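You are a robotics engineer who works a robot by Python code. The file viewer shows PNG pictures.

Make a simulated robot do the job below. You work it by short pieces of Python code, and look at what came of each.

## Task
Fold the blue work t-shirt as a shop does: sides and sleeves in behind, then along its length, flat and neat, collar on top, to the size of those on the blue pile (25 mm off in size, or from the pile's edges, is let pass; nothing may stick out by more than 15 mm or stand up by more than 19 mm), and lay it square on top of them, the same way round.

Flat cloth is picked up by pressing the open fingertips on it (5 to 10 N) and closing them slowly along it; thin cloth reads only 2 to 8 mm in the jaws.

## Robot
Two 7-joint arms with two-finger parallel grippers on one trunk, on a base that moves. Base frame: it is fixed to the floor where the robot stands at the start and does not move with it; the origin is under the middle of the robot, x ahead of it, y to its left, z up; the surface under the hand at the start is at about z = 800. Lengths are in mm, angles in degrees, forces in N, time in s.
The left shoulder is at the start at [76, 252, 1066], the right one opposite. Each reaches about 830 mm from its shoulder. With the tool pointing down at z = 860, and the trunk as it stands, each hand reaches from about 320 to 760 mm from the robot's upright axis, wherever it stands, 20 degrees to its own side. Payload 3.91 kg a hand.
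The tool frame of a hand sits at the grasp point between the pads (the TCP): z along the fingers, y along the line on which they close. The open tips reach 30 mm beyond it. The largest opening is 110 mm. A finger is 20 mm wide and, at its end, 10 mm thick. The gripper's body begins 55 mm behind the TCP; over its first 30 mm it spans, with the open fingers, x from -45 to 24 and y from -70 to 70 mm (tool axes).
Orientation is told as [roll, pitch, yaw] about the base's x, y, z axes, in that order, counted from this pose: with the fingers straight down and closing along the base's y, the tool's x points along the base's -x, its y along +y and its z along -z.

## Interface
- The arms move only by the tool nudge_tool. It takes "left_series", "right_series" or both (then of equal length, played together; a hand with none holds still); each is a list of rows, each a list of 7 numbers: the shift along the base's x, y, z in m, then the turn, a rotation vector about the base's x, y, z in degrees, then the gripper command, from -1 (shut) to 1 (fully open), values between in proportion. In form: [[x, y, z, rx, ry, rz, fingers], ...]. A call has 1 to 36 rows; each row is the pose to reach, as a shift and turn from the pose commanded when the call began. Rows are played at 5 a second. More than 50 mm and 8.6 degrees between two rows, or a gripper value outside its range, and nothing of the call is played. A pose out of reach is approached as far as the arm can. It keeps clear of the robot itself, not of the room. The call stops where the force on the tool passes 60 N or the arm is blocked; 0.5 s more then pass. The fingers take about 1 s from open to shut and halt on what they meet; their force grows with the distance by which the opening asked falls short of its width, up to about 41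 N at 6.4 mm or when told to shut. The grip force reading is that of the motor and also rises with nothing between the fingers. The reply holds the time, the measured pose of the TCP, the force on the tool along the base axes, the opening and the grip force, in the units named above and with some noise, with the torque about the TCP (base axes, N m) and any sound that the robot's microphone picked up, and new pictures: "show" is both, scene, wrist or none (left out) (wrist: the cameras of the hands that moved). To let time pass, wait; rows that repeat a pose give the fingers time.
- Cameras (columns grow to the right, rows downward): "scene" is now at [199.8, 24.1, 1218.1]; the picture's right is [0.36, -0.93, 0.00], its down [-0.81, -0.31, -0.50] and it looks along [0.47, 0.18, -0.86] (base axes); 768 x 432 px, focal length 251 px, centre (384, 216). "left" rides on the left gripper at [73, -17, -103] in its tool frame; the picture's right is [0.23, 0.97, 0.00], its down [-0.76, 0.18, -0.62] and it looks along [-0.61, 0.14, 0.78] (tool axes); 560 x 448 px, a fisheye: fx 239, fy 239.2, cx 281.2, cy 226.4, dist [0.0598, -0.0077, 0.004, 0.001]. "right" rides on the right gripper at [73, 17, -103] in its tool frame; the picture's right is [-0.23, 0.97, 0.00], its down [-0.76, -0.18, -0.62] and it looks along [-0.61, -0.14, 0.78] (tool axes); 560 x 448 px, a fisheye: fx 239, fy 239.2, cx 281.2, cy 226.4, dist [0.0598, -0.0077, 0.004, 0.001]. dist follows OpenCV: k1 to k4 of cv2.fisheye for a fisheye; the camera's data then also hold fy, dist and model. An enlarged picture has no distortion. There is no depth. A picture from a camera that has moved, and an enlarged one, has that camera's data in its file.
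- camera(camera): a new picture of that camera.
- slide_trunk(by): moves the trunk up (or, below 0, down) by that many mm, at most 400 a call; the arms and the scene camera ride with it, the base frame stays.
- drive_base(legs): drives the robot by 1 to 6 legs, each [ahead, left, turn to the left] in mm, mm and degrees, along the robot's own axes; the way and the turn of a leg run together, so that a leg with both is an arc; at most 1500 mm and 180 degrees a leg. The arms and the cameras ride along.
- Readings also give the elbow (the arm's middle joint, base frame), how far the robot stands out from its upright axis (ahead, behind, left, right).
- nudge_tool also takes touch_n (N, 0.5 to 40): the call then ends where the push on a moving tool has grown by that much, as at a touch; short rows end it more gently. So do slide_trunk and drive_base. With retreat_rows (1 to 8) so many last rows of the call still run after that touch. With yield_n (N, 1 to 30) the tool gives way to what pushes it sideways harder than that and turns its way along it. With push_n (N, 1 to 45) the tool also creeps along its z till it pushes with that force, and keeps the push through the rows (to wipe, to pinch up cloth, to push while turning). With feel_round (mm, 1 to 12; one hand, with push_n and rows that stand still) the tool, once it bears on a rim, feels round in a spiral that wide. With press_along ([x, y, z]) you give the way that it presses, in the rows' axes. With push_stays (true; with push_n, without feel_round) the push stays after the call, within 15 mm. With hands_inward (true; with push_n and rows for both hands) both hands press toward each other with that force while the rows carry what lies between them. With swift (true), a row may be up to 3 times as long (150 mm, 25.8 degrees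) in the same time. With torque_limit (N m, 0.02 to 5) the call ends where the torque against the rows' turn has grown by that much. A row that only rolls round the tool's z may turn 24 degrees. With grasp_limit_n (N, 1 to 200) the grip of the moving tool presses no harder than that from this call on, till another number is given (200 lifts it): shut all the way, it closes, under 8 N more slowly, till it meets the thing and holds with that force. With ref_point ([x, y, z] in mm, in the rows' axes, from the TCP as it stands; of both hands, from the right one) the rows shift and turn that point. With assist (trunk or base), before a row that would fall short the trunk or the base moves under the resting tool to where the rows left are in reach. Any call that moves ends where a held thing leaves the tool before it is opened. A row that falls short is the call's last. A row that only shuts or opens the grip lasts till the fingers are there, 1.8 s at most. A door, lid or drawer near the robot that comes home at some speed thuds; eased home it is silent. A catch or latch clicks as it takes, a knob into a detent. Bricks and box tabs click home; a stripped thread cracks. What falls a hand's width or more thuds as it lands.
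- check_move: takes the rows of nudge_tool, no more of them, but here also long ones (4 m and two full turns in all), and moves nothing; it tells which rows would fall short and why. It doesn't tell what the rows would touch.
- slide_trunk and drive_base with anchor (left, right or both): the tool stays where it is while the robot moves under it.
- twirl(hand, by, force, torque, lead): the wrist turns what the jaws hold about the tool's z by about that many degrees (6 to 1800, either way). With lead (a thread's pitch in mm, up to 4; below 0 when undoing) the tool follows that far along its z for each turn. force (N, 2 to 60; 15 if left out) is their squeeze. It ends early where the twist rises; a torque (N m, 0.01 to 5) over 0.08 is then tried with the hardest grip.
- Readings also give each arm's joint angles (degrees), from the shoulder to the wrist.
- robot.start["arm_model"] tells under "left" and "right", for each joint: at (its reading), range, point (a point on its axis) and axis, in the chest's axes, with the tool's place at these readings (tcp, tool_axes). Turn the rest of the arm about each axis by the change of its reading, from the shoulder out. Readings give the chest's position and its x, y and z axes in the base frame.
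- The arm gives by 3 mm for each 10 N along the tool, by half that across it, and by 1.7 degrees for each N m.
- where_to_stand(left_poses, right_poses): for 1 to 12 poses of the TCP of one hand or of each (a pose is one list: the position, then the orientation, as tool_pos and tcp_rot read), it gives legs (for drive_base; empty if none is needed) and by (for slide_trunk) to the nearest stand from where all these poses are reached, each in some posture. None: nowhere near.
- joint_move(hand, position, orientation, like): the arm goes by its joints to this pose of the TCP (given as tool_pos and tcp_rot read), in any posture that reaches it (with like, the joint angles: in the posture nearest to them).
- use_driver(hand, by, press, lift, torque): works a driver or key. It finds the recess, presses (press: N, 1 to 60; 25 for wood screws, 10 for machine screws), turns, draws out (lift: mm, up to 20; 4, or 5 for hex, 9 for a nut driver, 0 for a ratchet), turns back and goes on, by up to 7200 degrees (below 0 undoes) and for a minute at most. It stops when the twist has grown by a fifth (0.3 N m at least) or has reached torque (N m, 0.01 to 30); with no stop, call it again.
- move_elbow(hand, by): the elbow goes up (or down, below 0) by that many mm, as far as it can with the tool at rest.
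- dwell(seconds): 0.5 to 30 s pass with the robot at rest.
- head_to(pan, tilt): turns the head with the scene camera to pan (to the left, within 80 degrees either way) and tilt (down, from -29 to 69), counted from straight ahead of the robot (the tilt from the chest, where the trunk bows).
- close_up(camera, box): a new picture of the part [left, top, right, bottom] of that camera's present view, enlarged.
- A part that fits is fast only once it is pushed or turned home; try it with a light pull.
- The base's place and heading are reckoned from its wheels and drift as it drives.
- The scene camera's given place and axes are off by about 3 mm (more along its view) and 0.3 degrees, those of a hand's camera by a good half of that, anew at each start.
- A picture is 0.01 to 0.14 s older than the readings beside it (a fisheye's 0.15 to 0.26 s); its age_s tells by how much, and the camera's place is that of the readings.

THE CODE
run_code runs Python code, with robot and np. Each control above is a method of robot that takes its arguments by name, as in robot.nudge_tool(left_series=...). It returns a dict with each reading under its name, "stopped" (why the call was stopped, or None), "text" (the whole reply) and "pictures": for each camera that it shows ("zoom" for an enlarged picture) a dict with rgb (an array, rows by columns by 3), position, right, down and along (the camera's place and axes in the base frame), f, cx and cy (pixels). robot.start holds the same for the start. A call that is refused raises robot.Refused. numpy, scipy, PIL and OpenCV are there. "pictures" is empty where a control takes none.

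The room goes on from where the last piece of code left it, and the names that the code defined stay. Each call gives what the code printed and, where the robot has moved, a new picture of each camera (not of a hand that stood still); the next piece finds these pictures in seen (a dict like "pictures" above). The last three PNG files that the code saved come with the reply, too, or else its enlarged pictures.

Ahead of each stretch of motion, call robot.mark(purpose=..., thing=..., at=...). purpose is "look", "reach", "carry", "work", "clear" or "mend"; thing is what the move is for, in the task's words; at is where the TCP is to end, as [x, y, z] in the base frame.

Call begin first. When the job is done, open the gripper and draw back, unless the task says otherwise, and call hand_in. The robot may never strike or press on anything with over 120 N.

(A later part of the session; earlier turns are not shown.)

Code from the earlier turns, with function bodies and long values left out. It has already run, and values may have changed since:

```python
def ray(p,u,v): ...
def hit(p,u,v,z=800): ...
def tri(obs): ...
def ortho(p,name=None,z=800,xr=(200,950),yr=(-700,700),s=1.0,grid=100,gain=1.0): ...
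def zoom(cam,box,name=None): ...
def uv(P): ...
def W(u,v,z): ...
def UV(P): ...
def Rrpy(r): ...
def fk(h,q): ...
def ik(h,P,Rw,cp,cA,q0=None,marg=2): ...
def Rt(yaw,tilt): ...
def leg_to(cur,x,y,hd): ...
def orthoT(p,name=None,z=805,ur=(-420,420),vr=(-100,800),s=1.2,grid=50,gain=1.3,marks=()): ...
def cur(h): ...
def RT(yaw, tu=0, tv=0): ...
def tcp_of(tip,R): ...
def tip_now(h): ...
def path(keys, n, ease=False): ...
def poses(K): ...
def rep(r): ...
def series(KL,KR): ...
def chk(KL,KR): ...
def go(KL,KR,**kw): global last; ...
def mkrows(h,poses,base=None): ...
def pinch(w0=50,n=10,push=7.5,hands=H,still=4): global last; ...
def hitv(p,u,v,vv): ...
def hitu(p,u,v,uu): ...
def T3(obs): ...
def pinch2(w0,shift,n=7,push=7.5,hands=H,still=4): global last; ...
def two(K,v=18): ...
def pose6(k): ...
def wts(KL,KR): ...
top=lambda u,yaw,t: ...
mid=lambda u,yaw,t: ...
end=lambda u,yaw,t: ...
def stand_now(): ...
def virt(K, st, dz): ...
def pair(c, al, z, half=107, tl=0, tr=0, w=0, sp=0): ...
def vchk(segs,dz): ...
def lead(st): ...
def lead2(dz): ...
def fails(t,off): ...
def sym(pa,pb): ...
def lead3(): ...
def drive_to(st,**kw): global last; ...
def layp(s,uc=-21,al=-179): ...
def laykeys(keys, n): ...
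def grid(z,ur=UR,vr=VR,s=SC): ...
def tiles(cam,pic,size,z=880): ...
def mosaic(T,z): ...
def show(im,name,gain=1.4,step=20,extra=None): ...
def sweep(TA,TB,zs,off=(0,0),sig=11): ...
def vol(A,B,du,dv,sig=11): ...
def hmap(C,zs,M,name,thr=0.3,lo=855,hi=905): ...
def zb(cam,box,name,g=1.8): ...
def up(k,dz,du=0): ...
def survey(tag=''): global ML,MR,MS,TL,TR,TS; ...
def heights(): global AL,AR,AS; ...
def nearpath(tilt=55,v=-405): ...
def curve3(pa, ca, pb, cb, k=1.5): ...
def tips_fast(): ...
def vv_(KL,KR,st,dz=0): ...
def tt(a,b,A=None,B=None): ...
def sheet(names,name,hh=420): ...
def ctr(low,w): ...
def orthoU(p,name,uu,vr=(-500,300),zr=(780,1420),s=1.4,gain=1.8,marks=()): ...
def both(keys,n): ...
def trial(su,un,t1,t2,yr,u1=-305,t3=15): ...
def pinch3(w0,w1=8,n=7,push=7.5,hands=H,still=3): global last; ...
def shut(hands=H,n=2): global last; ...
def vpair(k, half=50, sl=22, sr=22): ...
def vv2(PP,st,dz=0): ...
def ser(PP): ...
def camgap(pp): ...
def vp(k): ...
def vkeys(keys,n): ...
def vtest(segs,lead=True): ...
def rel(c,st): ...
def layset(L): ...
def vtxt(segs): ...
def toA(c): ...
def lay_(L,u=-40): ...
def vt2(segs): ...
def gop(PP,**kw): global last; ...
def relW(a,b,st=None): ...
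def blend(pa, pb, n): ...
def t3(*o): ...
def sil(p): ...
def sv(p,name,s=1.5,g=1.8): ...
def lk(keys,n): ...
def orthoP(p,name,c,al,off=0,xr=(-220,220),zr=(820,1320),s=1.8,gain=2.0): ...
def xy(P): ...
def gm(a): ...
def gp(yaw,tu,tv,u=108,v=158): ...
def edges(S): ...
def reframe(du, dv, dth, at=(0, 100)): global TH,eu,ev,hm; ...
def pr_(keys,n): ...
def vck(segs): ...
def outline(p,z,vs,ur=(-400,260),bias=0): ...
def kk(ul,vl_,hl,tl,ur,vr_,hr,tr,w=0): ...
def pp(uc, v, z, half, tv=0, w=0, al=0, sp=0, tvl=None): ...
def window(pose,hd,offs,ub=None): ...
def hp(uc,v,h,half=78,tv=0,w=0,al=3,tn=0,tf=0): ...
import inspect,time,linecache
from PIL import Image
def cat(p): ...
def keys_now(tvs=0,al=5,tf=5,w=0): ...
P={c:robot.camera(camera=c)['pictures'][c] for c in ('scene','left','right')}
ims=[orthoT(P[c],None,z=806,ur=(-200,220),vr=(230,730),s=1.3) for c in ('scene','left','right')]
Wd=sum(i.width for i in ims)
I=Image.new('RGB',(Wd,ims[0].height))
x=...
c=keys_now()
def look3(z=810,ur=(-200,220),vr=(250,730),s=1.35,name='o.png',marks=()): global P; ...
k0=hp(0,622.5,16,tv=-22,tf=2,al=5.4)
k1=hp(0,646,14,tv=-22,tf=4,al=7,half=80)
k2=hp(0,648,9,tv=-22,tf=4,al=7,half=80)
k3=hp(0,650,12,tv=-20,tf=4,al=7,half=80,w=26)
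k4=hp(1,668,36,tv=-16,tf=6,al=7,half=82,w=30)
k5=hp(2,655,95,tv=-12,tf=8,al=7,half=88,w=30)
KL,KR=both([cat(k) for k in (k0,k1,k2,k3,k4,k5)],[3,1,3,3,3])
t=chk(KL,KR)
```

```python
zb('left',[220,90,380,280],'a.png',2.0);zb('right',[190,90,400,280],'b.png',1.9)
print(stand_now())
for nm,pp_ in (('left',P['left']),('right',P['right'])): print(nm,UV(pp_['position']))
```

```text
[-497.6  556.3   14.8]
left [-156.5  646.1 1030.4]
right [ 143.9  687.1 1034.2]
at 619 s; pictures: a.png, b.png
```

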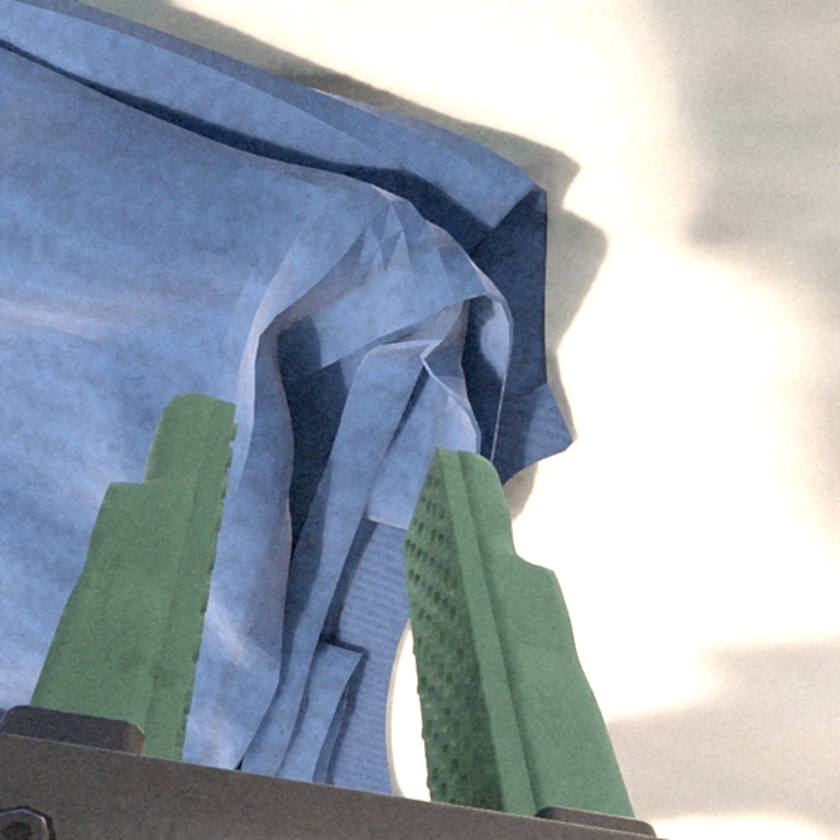

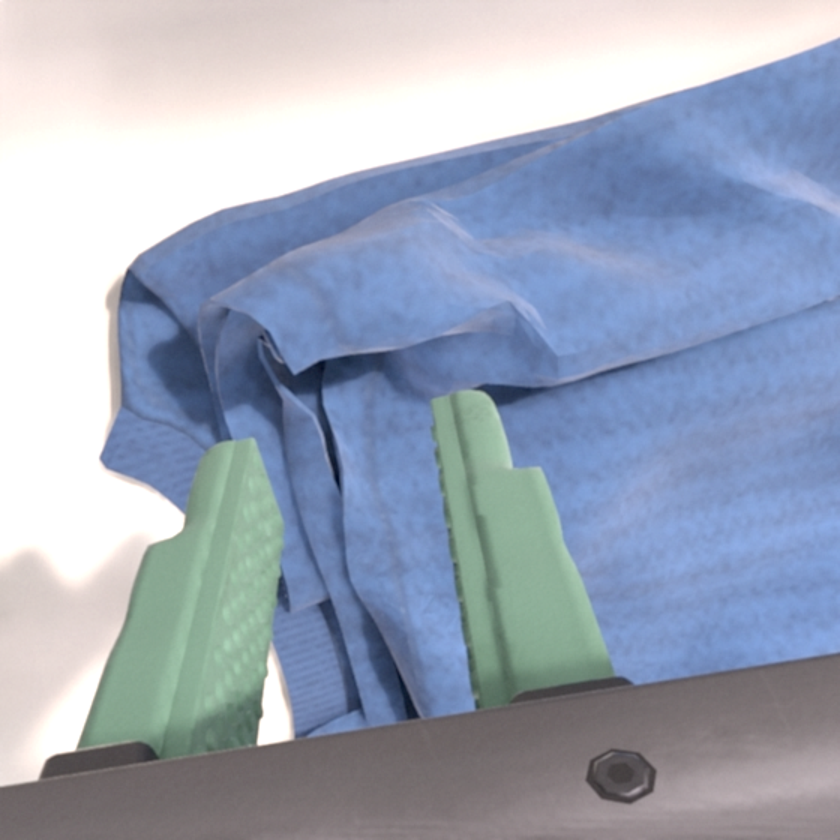

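```python
a=tip_now('left');b=tip_now('right')
L=[[a[0],a[1],a[2],7,0,-12,30],[-68,596,850,5,0,-8,4],[-66,596,813,5,0,-8,4],[-104,662,811,7,0,-8,4],[-108,668,850,8,0,-8,30],[-104,660,885,8,0,-8,50]]
R=[[b[0],b[1],b[2],-173,8,-12,30],[58,615,855,-174,-2,-6,34],[54,615,813,-174,-2,-6,34],[132,640,811,-173,10,-6,34],[134,655,850,-172,10,-6,40],[112,680,885,-172,10,-6,50]]
n=[4,3,9,3,3]
KL=path(L,n);KR=path(R,n); t=chk(KL,KR)
print(vck([((-497.6,556.3,14.8),0,[hp(3,680,30,half=104,tv=-4,al=9,tf=8),hp(3,680,2,half=104,tv=-4,al=9,tf=6),hp(3,680,2,half=104,tv=-4,al=9,tf=2)])]))
if 'every row' in t:
    robot.mark(purpose='mend',thing='hem corners of the blue work t-shirt',at=[float(x) for x in W(132,640,841)])
    r=go(KL,KR,show='none')
    look3(); zb('left',[220,90,400,280],'a.png',2.0);zb('right',[190,90,400,280],'b.png',1.9)
```

```text
every row is in reach
every row is in reach
stopped None t 624.7
left tip [-103.4  660.3  884.9] rot [-7.9, 1.3, 0.4] F(uvz) [-1.1 -0.   0.4] w 50.2 g 0.0 q [110.3, 19.2, -88.9, 109.1, -93.8, 83.4, -97.6]
right tip [111.  678.7 884.6] rot [7.1, 8.9, -178.4] F(uvz) [-0.8  0.8  0.7] w 50.4 g 0.0 q [113.3, 4.9, -90.8, 61.8, -103.6, 89.8, 64.0]
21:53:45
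at 625 s; pictures: scene, right, left, o.png, a.png, b.png
```

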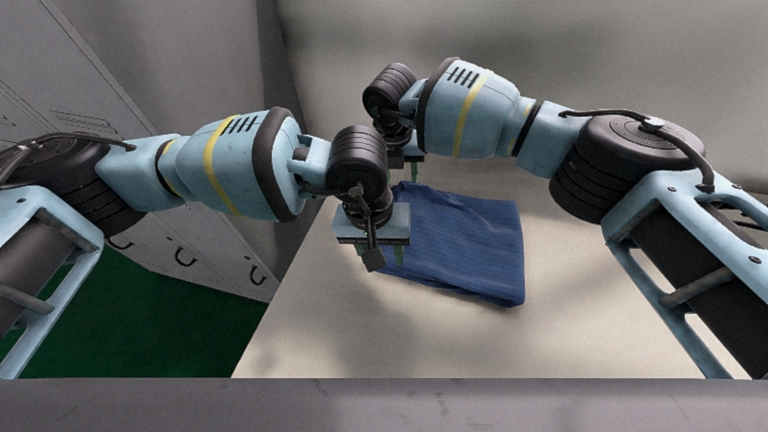

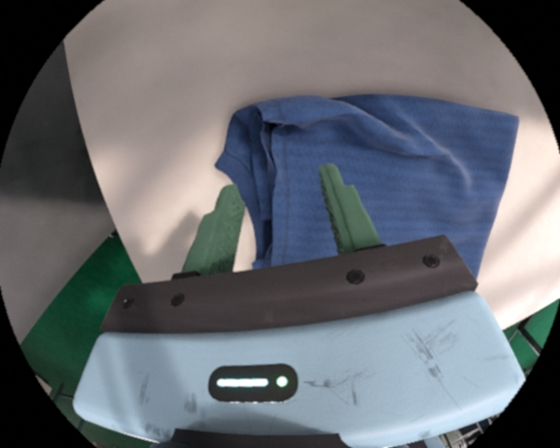

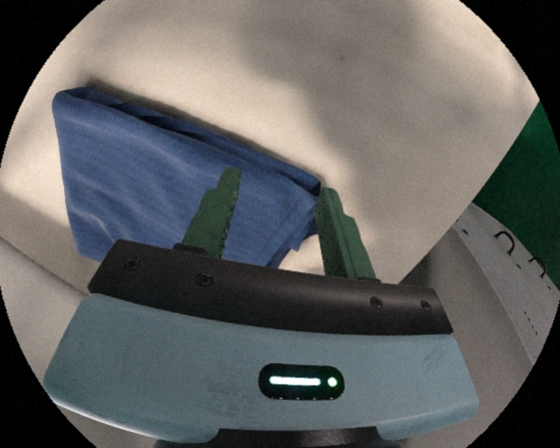

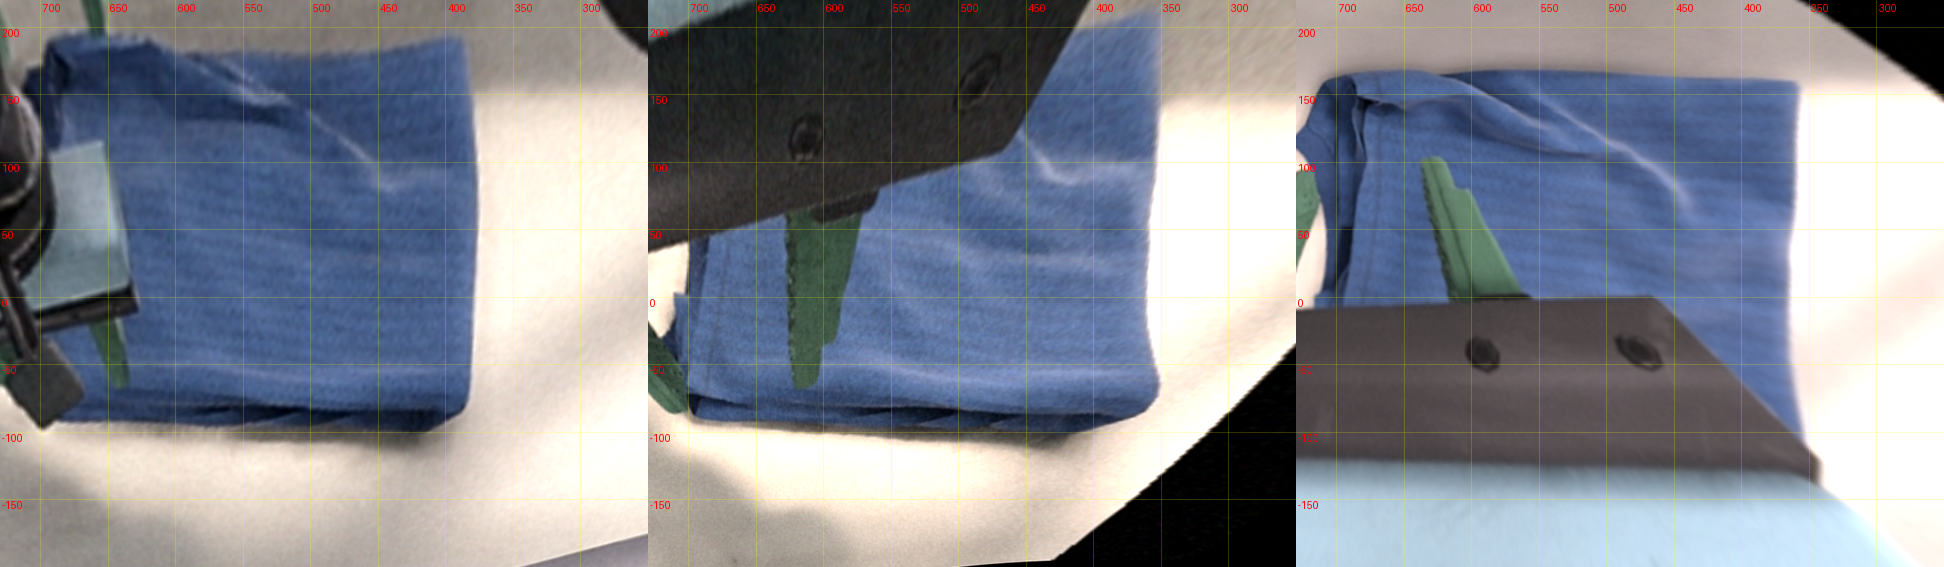

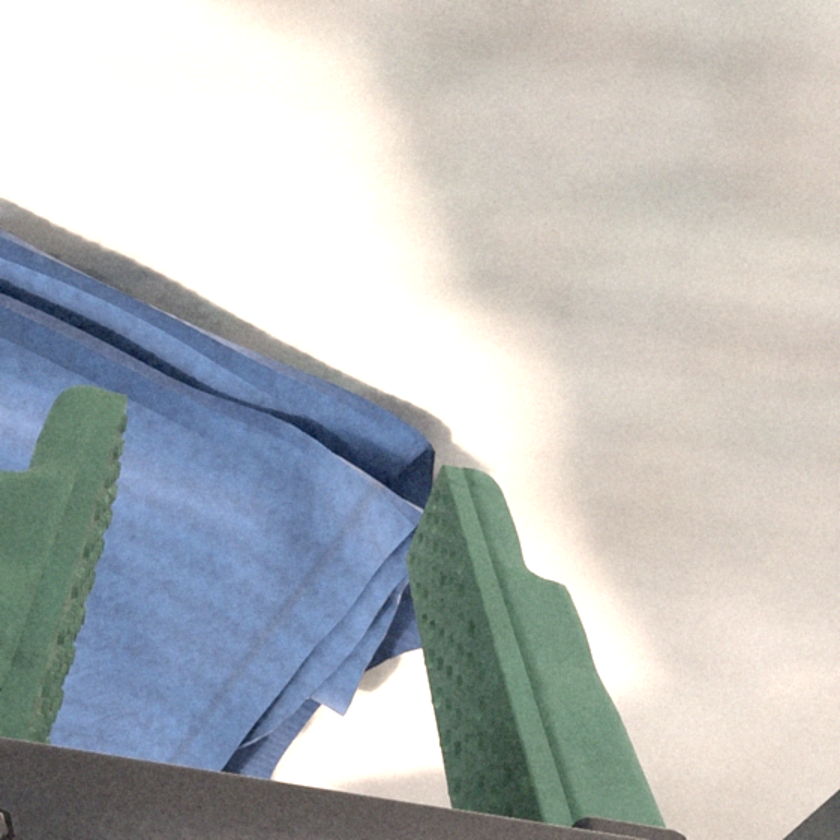

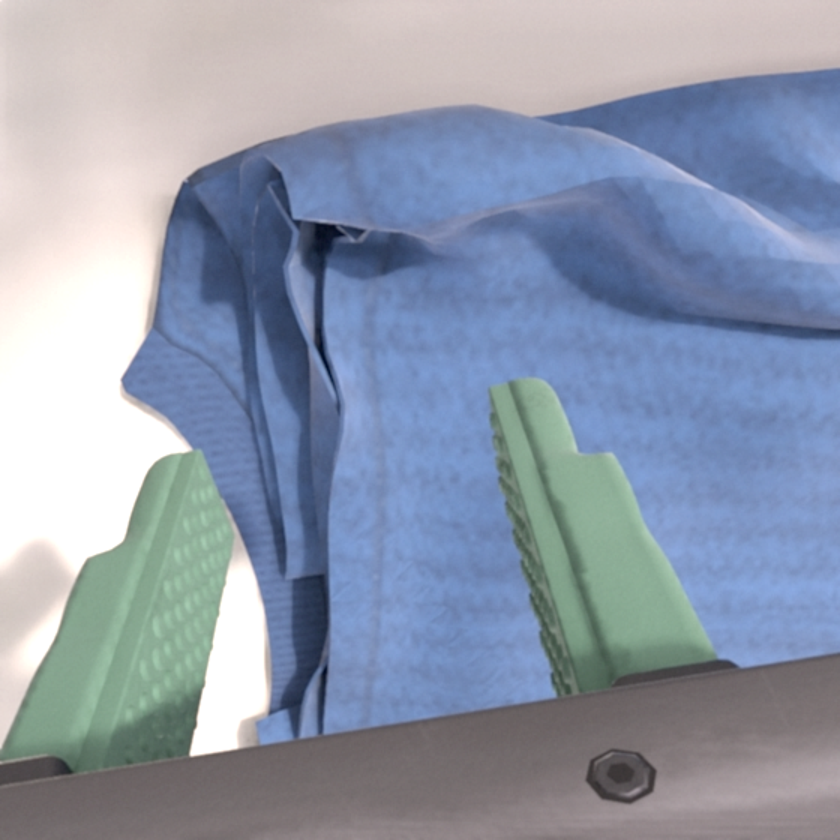

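```python
a=tip_now('left');b=tip_now('right')
L=[[a[0],a[1],a[2],8,0,-8,50],[-68,698,845,2,0,-8,50],[-68,698,804.5,0,0,-8,50],[-68,698,804.5,0,0,-8,50],[-68,698,804.5,0,0,-8,50],[-68,698,804.5,0,0,-8,50]]
R=[[b[0],b[1],b[2],-172,10,-6,50],[112,645,845,-176,10,-4,34],[112,645,814,-178,10,-4,34],[196,662,811,-178,20,-4,34],[192,675,850,-178,20,-5,45],[141,699,855,-180,10,-7,63]]
n=[4,4,9,3,4]
KL=path(L,n);KR=path(R,n); t=chk(KL,KR)
print(vck([((-497.6,556.3,14.8),0,[([-68,698,804,0,0,-8,50],[141,699,804,-180,tf,-7,63]) for tf in (12,9,6,3)])]))
if 'every row' in t:
    robot.mark(purpose='mend',thing='far hem corner of the blue work t-shirt',at=[float(x) for x in W(186,662,841)])
    r=go(KL[:8],KR[:8],show='none')
    r=go(KL[8:],KR[8:],show='none')
    look3(vr=(290,770)); zb('left',[190,90,400,280],'a.png',2.0);zb('right',[170,70,400,280],'b.png',1.9)
```

```text
every row is in reach
every row is in reach
stopped None t 626.8
left tip [-68.2 697.6 805.1] rot [-7.9, -0.2, -7.0] F(uvz) [-1.  -0.3  1.1] w 50.2 g 0.1 q [103.5, 21.8, -93.4, 100.2, -100.3, 76.9, -115.9]
right tip [112.4 645.3 814.5] rot [4.6, 9.8, 175.5] F(uvz) [-0.8  0.3  0.7] w 34.5 g 0.1 q [106.9, 11.1, -92.9, 67.5, -108.1, 83.0, 71.3]
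stopped None t 630.4
left tip [-68.1 697.5 804.2] rot [-8.0, 0.0, -7.0] F(uvz) [-1.3 -0.5  0.5] w 50.2 g 0.0 q [103.5, 21.8, -93.4, 99.9, -100.2, 76.9, -116.1]
right tip [140.6 699.6 854.6] rot [7.1, 10.3, 173.2] F(uvz) [-0.7  0.4  0.3] w 63.2 g 0.0 q [110.2, -5.1, -90.7, 41.1, -106.7, 86.3, 62.6]
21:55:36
at 630 s; pictures: scene, right, left, o.png, a.png, b.png
```

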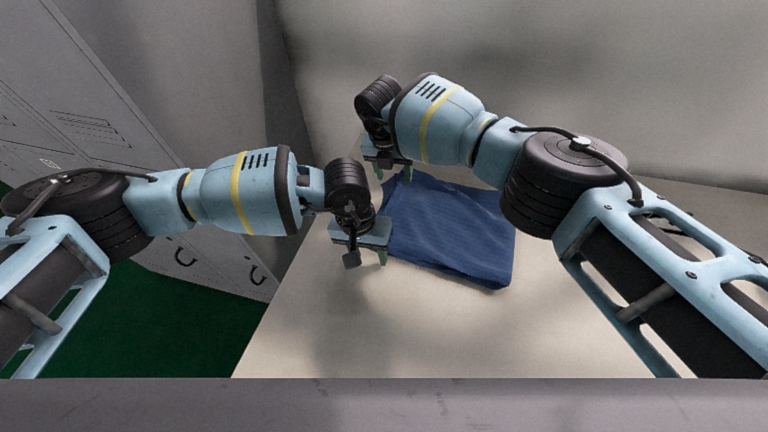

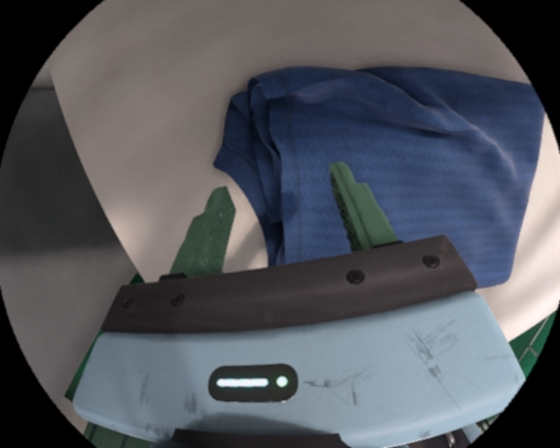

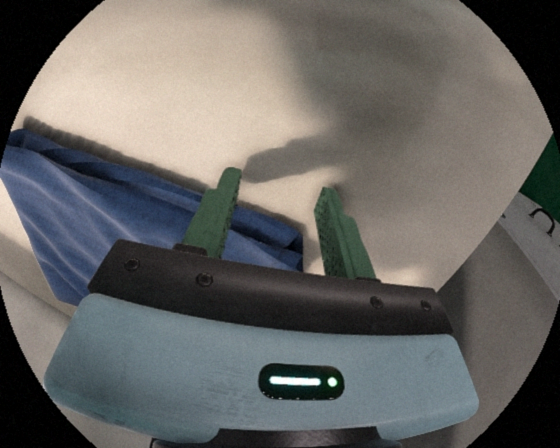

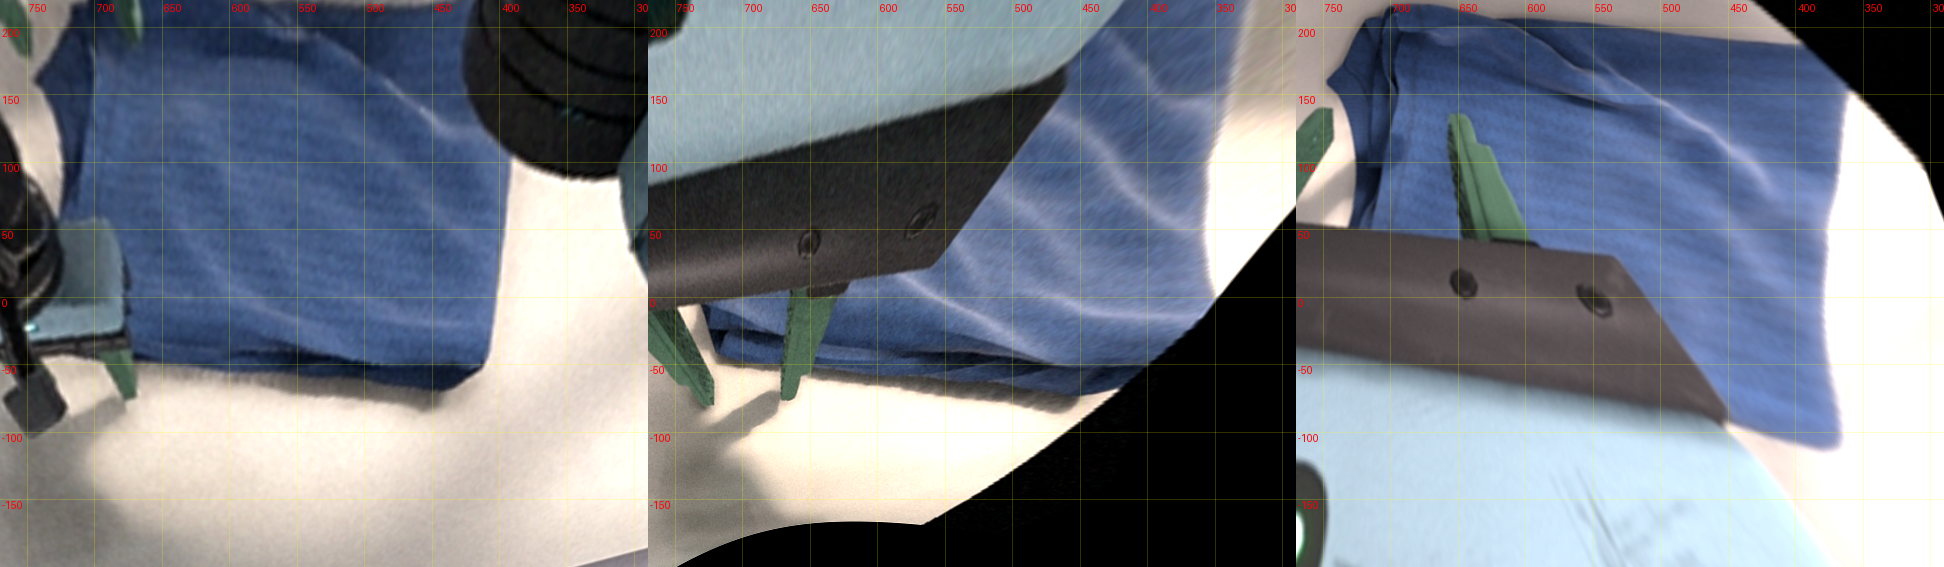

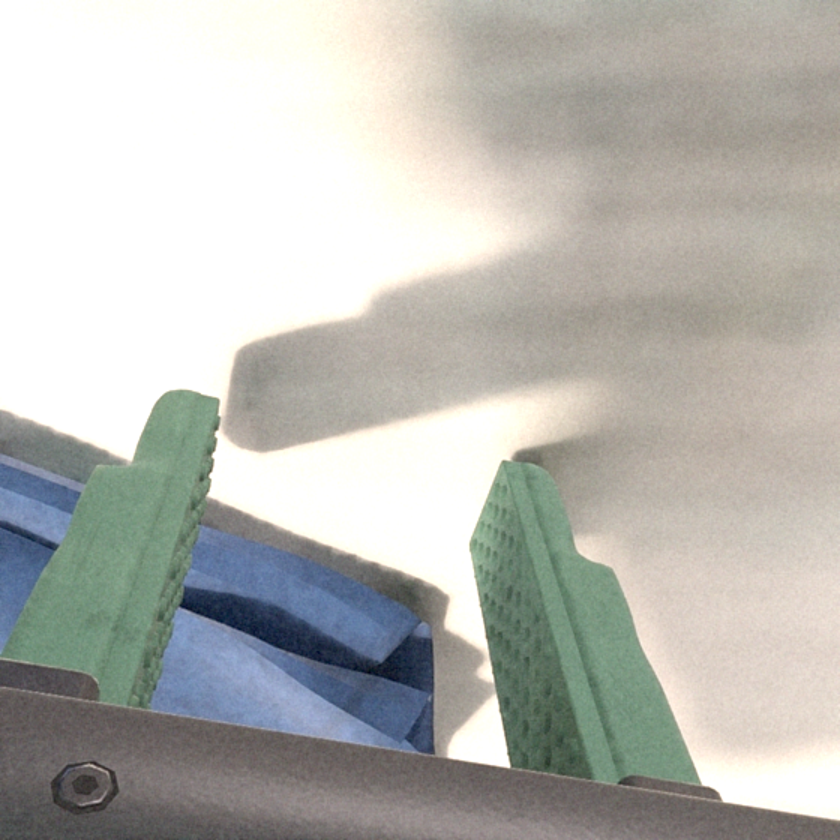

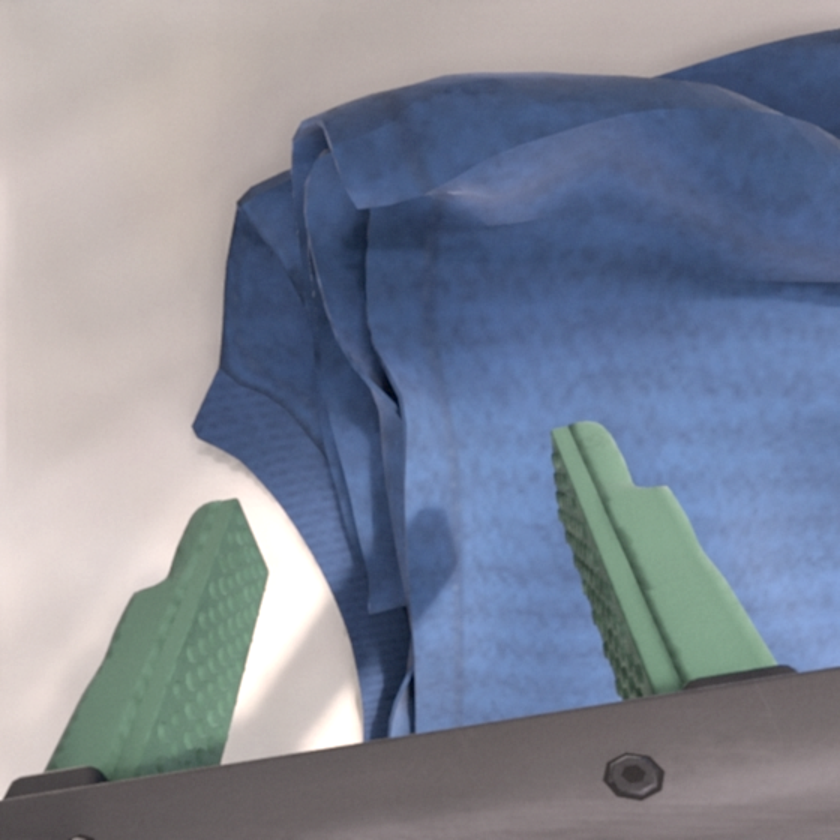

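```python
a=tip_now('left');b=tip_now('right')
L=[[a[0],a[1],a[2],0,0,-8,50],[-68,694,842,0,0,-6,45],[-22,660,842,-2,0,0,36],[-22,655,813,-3,0,0,36]]
R=[[b[0],b[1],b[2],-180,10,-7,63],[141,690,855,-180,10,-5,55],[143,652,848,-181,8,0,36],[143,645,815,-182,8,0,36]]
n=[2,3,3]
KL=path(L,n);KR=path(R,n); t=chk(KL,KR)
if 'every row' in t:
    robot.mark(purpose='mend',thing='folded blue work t-shirt',at=[float(x) for x in W(-74,622,838)])
    r=go(KL,KR,show='none')
    d=(W(-52,-32,0)-W(0,0,0))/1000
    rows=[[0,0,0,0,0,0,36/55-1]]*4+[[float(d[0]*f),float(d[1]*f),0,0,0,0,36/55-1] for f in np.linspace(0,1,9)[1:]]
    r=robot.nudge_tool(left_series=rows,right_series=rows,push_n=4,show='none'); last=r; rep(r)
    a=tip_now('left');b=tip_now('right')
    L=[[a[0],a[1],a[2],-3,0,0,36],[a[0],a[1],845,-3,0,0,40],[-79,672,865,-3,0,-6,52]]
    R=[[b[0],b[1],b[2],-182,8,0,36],[b[0],b[1],850,-182,8,0,45],[134,668,865,-183,6,-6,62]]
    KL=path(L,[2,4]);KR=path(R,[2,4]); r=go(KL,KR,show='none')
    look3(z=804,vr=(290,770)); zb('left',[190,90,400,280],'a.png',2.0);zb('right',[170,70,400,280],'b.png',1.9)
```

```text
every row is in reach
stopped None t 632.4
left tip [-21.2 655.2 813.1] rot [0.0, 0.4, -10.1] F(uvz) [-0.9 -0.3  1. ] w 36.1 g 0.0 q [106.7, 6.7, -94.7, 83.0, -99.0, 83.3, -120.6]
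right tip [142.8 644.6 814.3] rot [-0.2, 7.8, 170.8] F(uvz) [-0.9  0.7  0.8] w 36.1 g 0.2 q [105.4, 10.5, -88.7, 58.9, -106.3, 80.2, 66.7]
stopped None t 635.5
left tip [-74.3 623.3 808.3] rot [-0.1, 0.2, -10.1] F(uvz) [ 0.2 -0.5  3.3] w 36.1 g 0.3 q [105.6, 6.1, -96.0, 93.4, -101.4, 83.5, -109.4]
right tip [ 92.1 612.8 808. ] rot [-0.3, 8.0, 170.8] F(uvz) [0.5 1.5 6.5] w 36.1 g 0.1 q [103.9, 20.6, -89.7, 80.0, -108.9, 81.7, 77.9]
stopped None t 637.2
left tip [-79.4 671.8 864.3] rot [-6.1, -0.5, -10.2] F(uvz) [-1.3 -0.3  0.6] w 52.3 g 0.0 q [108.6, 18.4, -89.8, 103.7, -96.3, 83.7, -112.7]
right tip [133.7 667.5 862.9] rot [5.5, 6.1, 170.3] F(uvz) [-0.5  0.4  0.3] w 61.8 g 0.0 q [110.3, 2.6, -88.2, 50.4, -103.9, 89.6, 65.9]
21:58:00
at 637 s; pictures: scene, right, left, o.png, a.png, b.png
```

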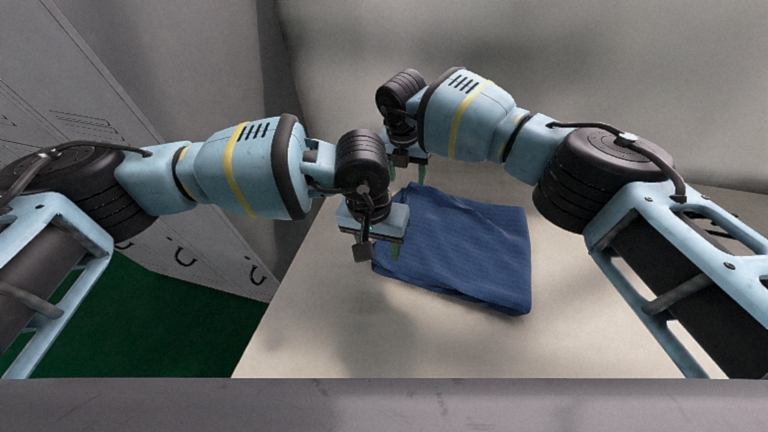

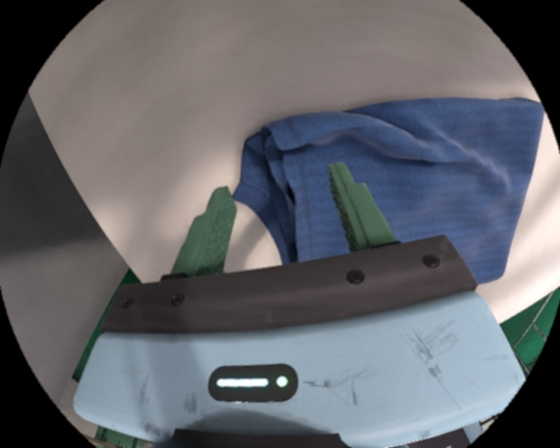

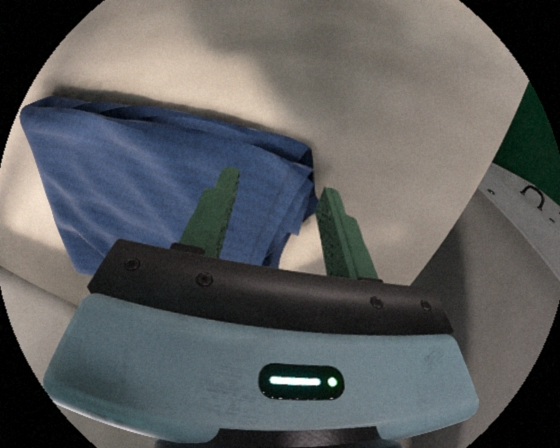

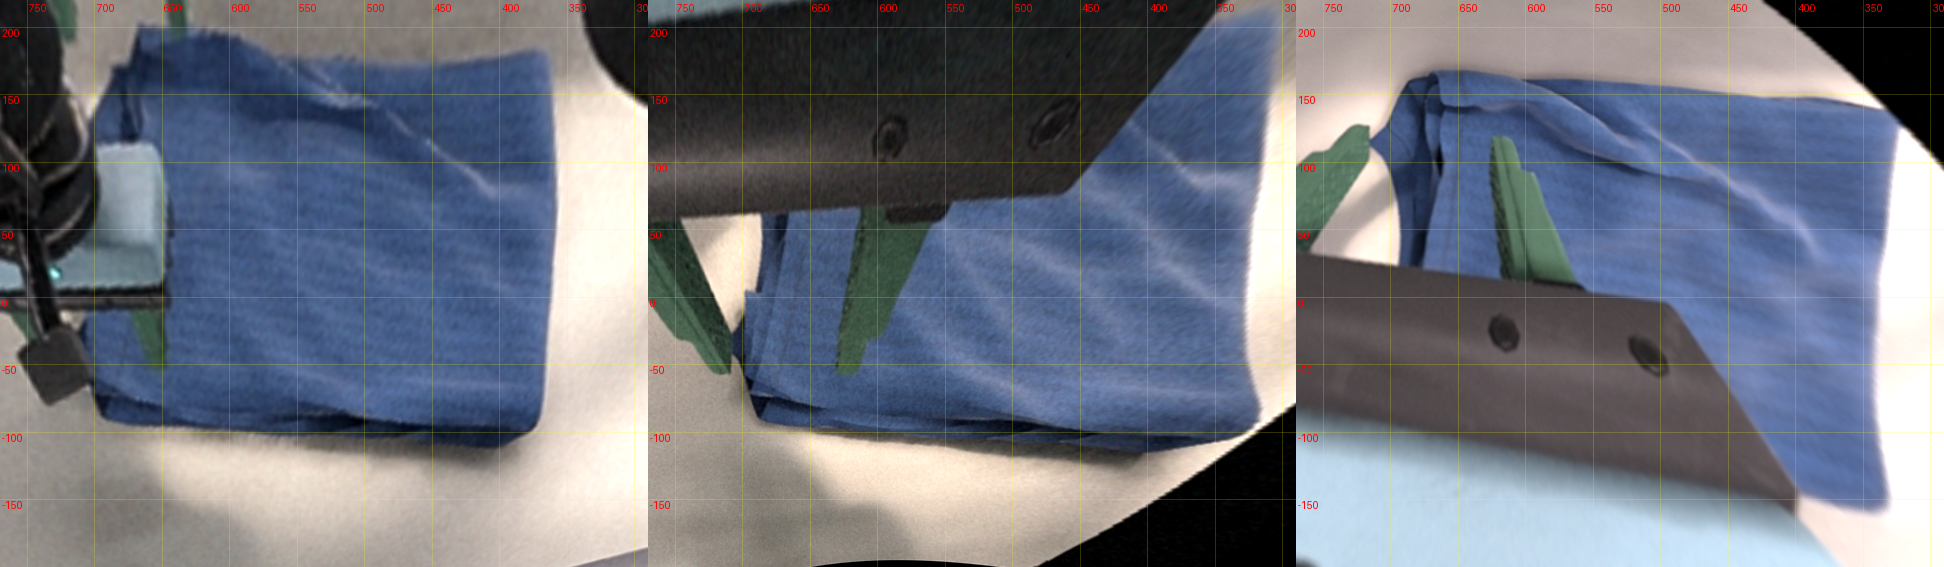

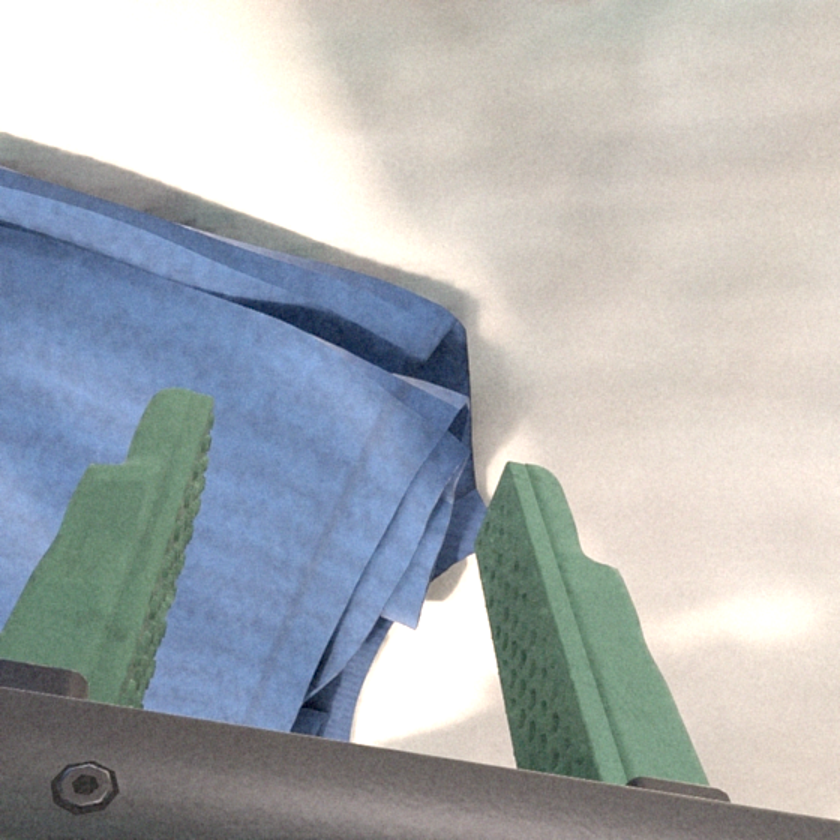

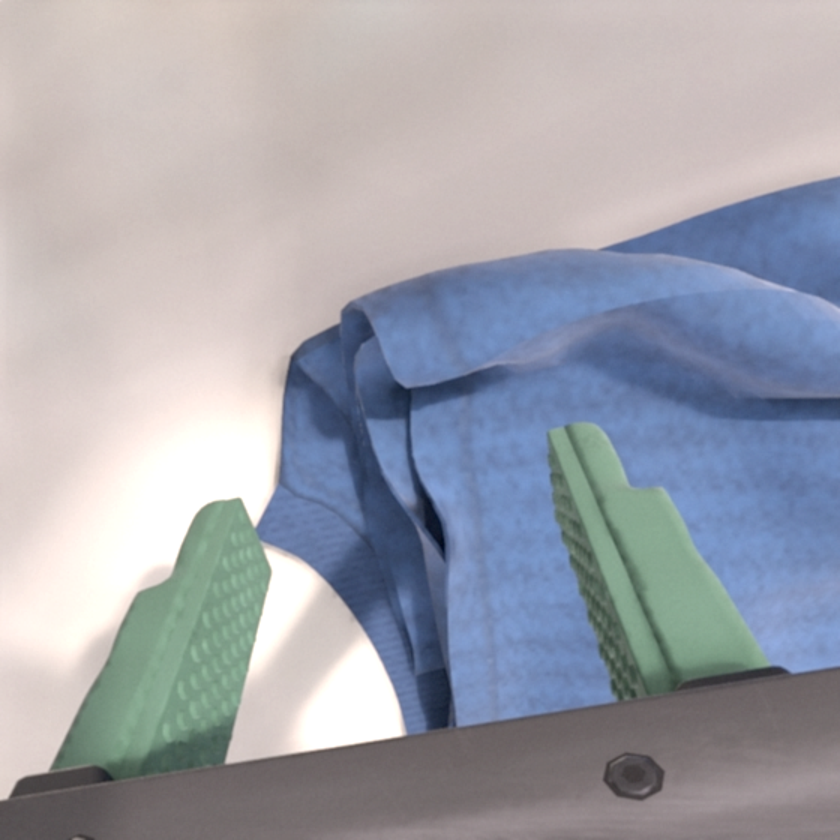

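```python
a=tip_now('left');b=tip_now('right')
L=[[a[0],a[1],a[2],-3,0,-6,52],[-64,680,835,-3,0,-6,55],[-64,680,806,-3,0,-6,55]]
R=[[b[0],b[1],b[2],-183,6,-6,62],[136,676,835,-183,3,-5.5,65],[136,676,806,-183,2,-5.5,65]]
KL=path(L,[2,3]);KR=path(R,[2,3]); t=chk(KL,KR)
if 'every row' in t:
    robot.mark(purpose='reach',thing='shoulders of the folded blue work t-shirt',at=[float(x) for x in W(-64,683,835)])
    r=go(KL,KR,show='none')
    zb('left',[190,110,400,280],'a.png',2.0);zb('right',[170,90,400,280],'b.png',1.9)
```

```text
every row is in reach
stopped None t 638.6
left tip [-62.7 680.3 805.8] rot [-5.8, -0.1, -10.2] F(uvz) [-1.6 -0.2  1.5] w 55.2 g 0.1 q [103.6, 17.5, -93.2, 97.2, -100.7, 79.4, -117.7]
right tip [135.9 675.9 805.8] rot [5.5, 2.3, 170.0] F(uvz) [-0.3  0.4  1.7] w 64.7 g 0.1 q [105.4, -5.0, -88.6, 33.2, -103.2, 85.2, 57.2]
at 639 s; pictures: scene, right, left, a.png, b.png
```

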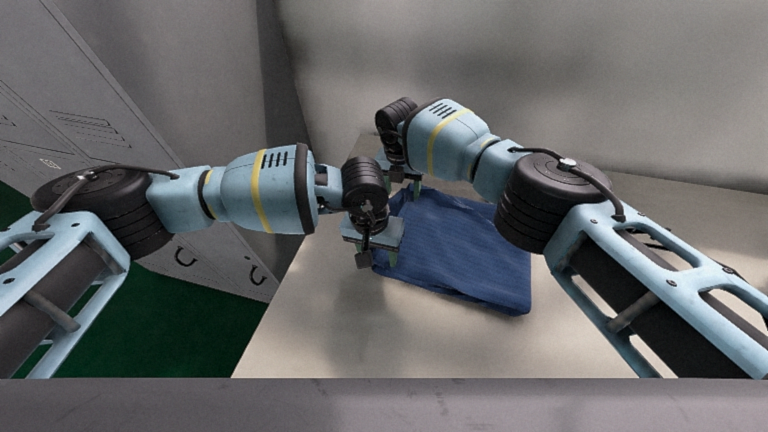

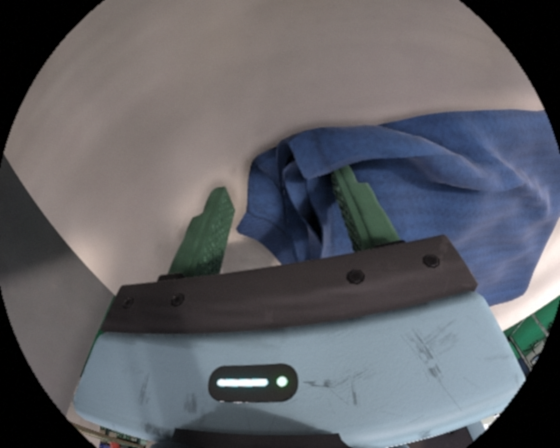

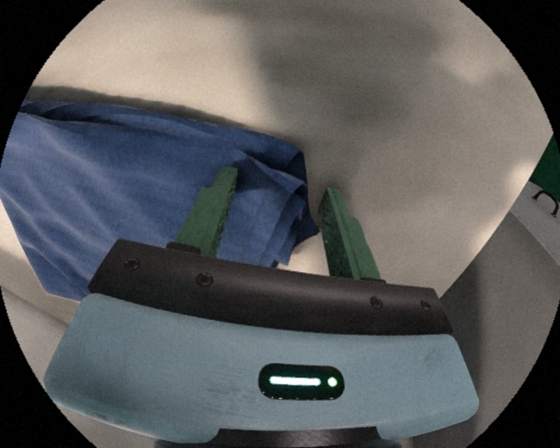

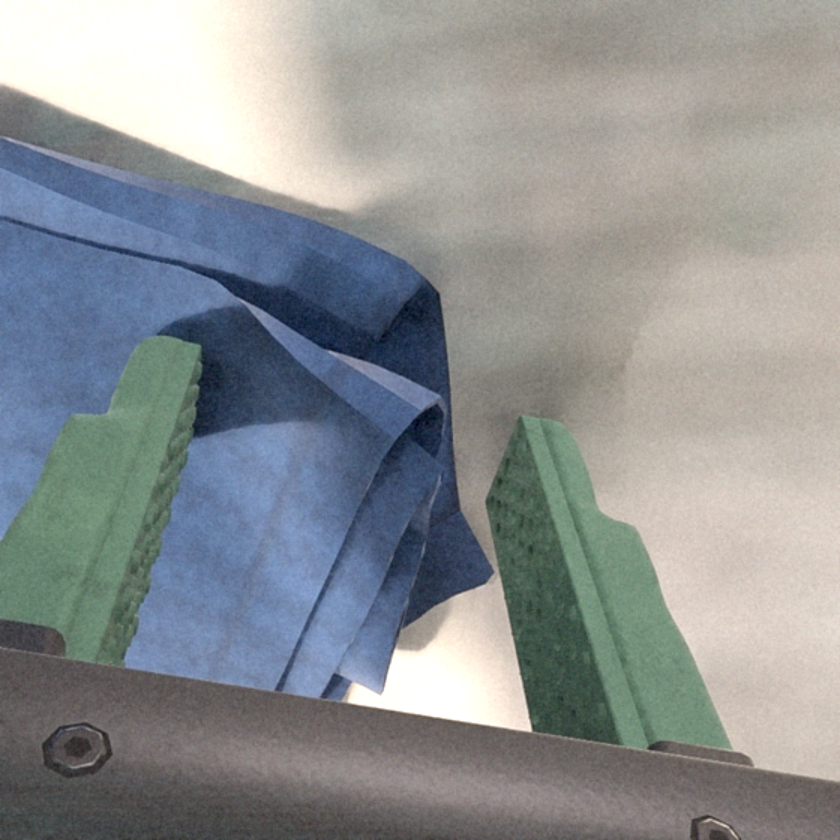

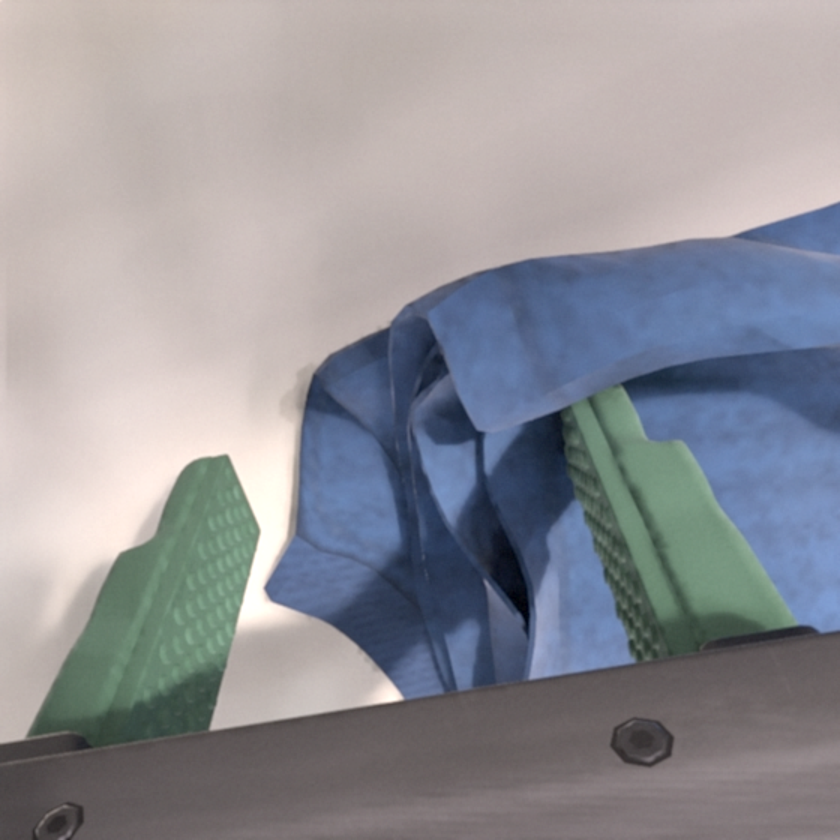

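```python
a=tip_now('left');b=tip_now('right')
def ks(p,yaw,tu,w0,tv0):
    out=[[p[0],p[1],p[2],yaw,tu,tv0,w0],[p[0],p[1],p[2],yaw,tu,-np.degrees(5/(w0+10)),w0]]
    for f in (0.25,0.5,0.75,1):
        w=w0+(11-w0)*f; out.append([p[0],p[1]-(w0-w)*0.45,p[2],yaw,tu,-np.degrees(min(5/(w+10),0.23)),w])
    return out
n=[4,2,2,3,3]
KL=path(ks(a,-3,0,55,-6),n);KR=path(ks(b,-183,2,65,-5.5),n); t=chk(KL,KR)
robot.mark(purpose='work',thing='shoulders of the folded blue work t-shirt',at=[float(x) for x in W(-63,666,832)])
r=go(KL,KR,show='none',push_n=7.5)
r=robot.nudge_tool(left_series=[[0,0,0,0,0,0,-1]]*2,right_series=[[0,0,0,0,0,0,-1]]*2,grasp_limit_n=200,show='none'); last=r; rep(r)
zb('left',[190,110,400,280],'a.png',2.0);zb('right',[170,90,400,280],'b.png',1.9)
```

```text
every row is in reach
stopped None t 641.9
left tip [-62.4 659.8 804.8] rot [-13.1, -0.9, -9.7] F(uvz) [-1.   1.2  6.8] w 12.3 g 10.0 q [100.9, 18.7, -90.8, 97.6, -100.2, 74.3, -119.0]
right tip [136.  652.7 805.3] rot [12.8, 3.0, 170.3] F(uvz) [-0.6  1.6  6.5] w 11.7 g 7.8 q [105.8, -6.6, -91.7, 30.6, -104.9, 89.4, 56.5]
stopped None t 642.7
left tip [-62.8 659.2 805.1] rot [-13.6, -1.1, -10.0] F(uvz) [-0.7 -0.2  7.7] w 8.1 g 29.8 q [100.8, 18.9, -90.7, 97.8, -100.1, 73.9, -119.4]
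right tip [137.3 650.9 806.5] rot [13.1, 2.9, 170.2] F(uvz) [-0.4 -0.3  8.2] w 7.0 g 22.8 q [105.9, -7.1, -91.7, 29.1, -104.8, 89.5, 55.7]
at 643 s; pictures: scene, right, left, a.png, b.png
```

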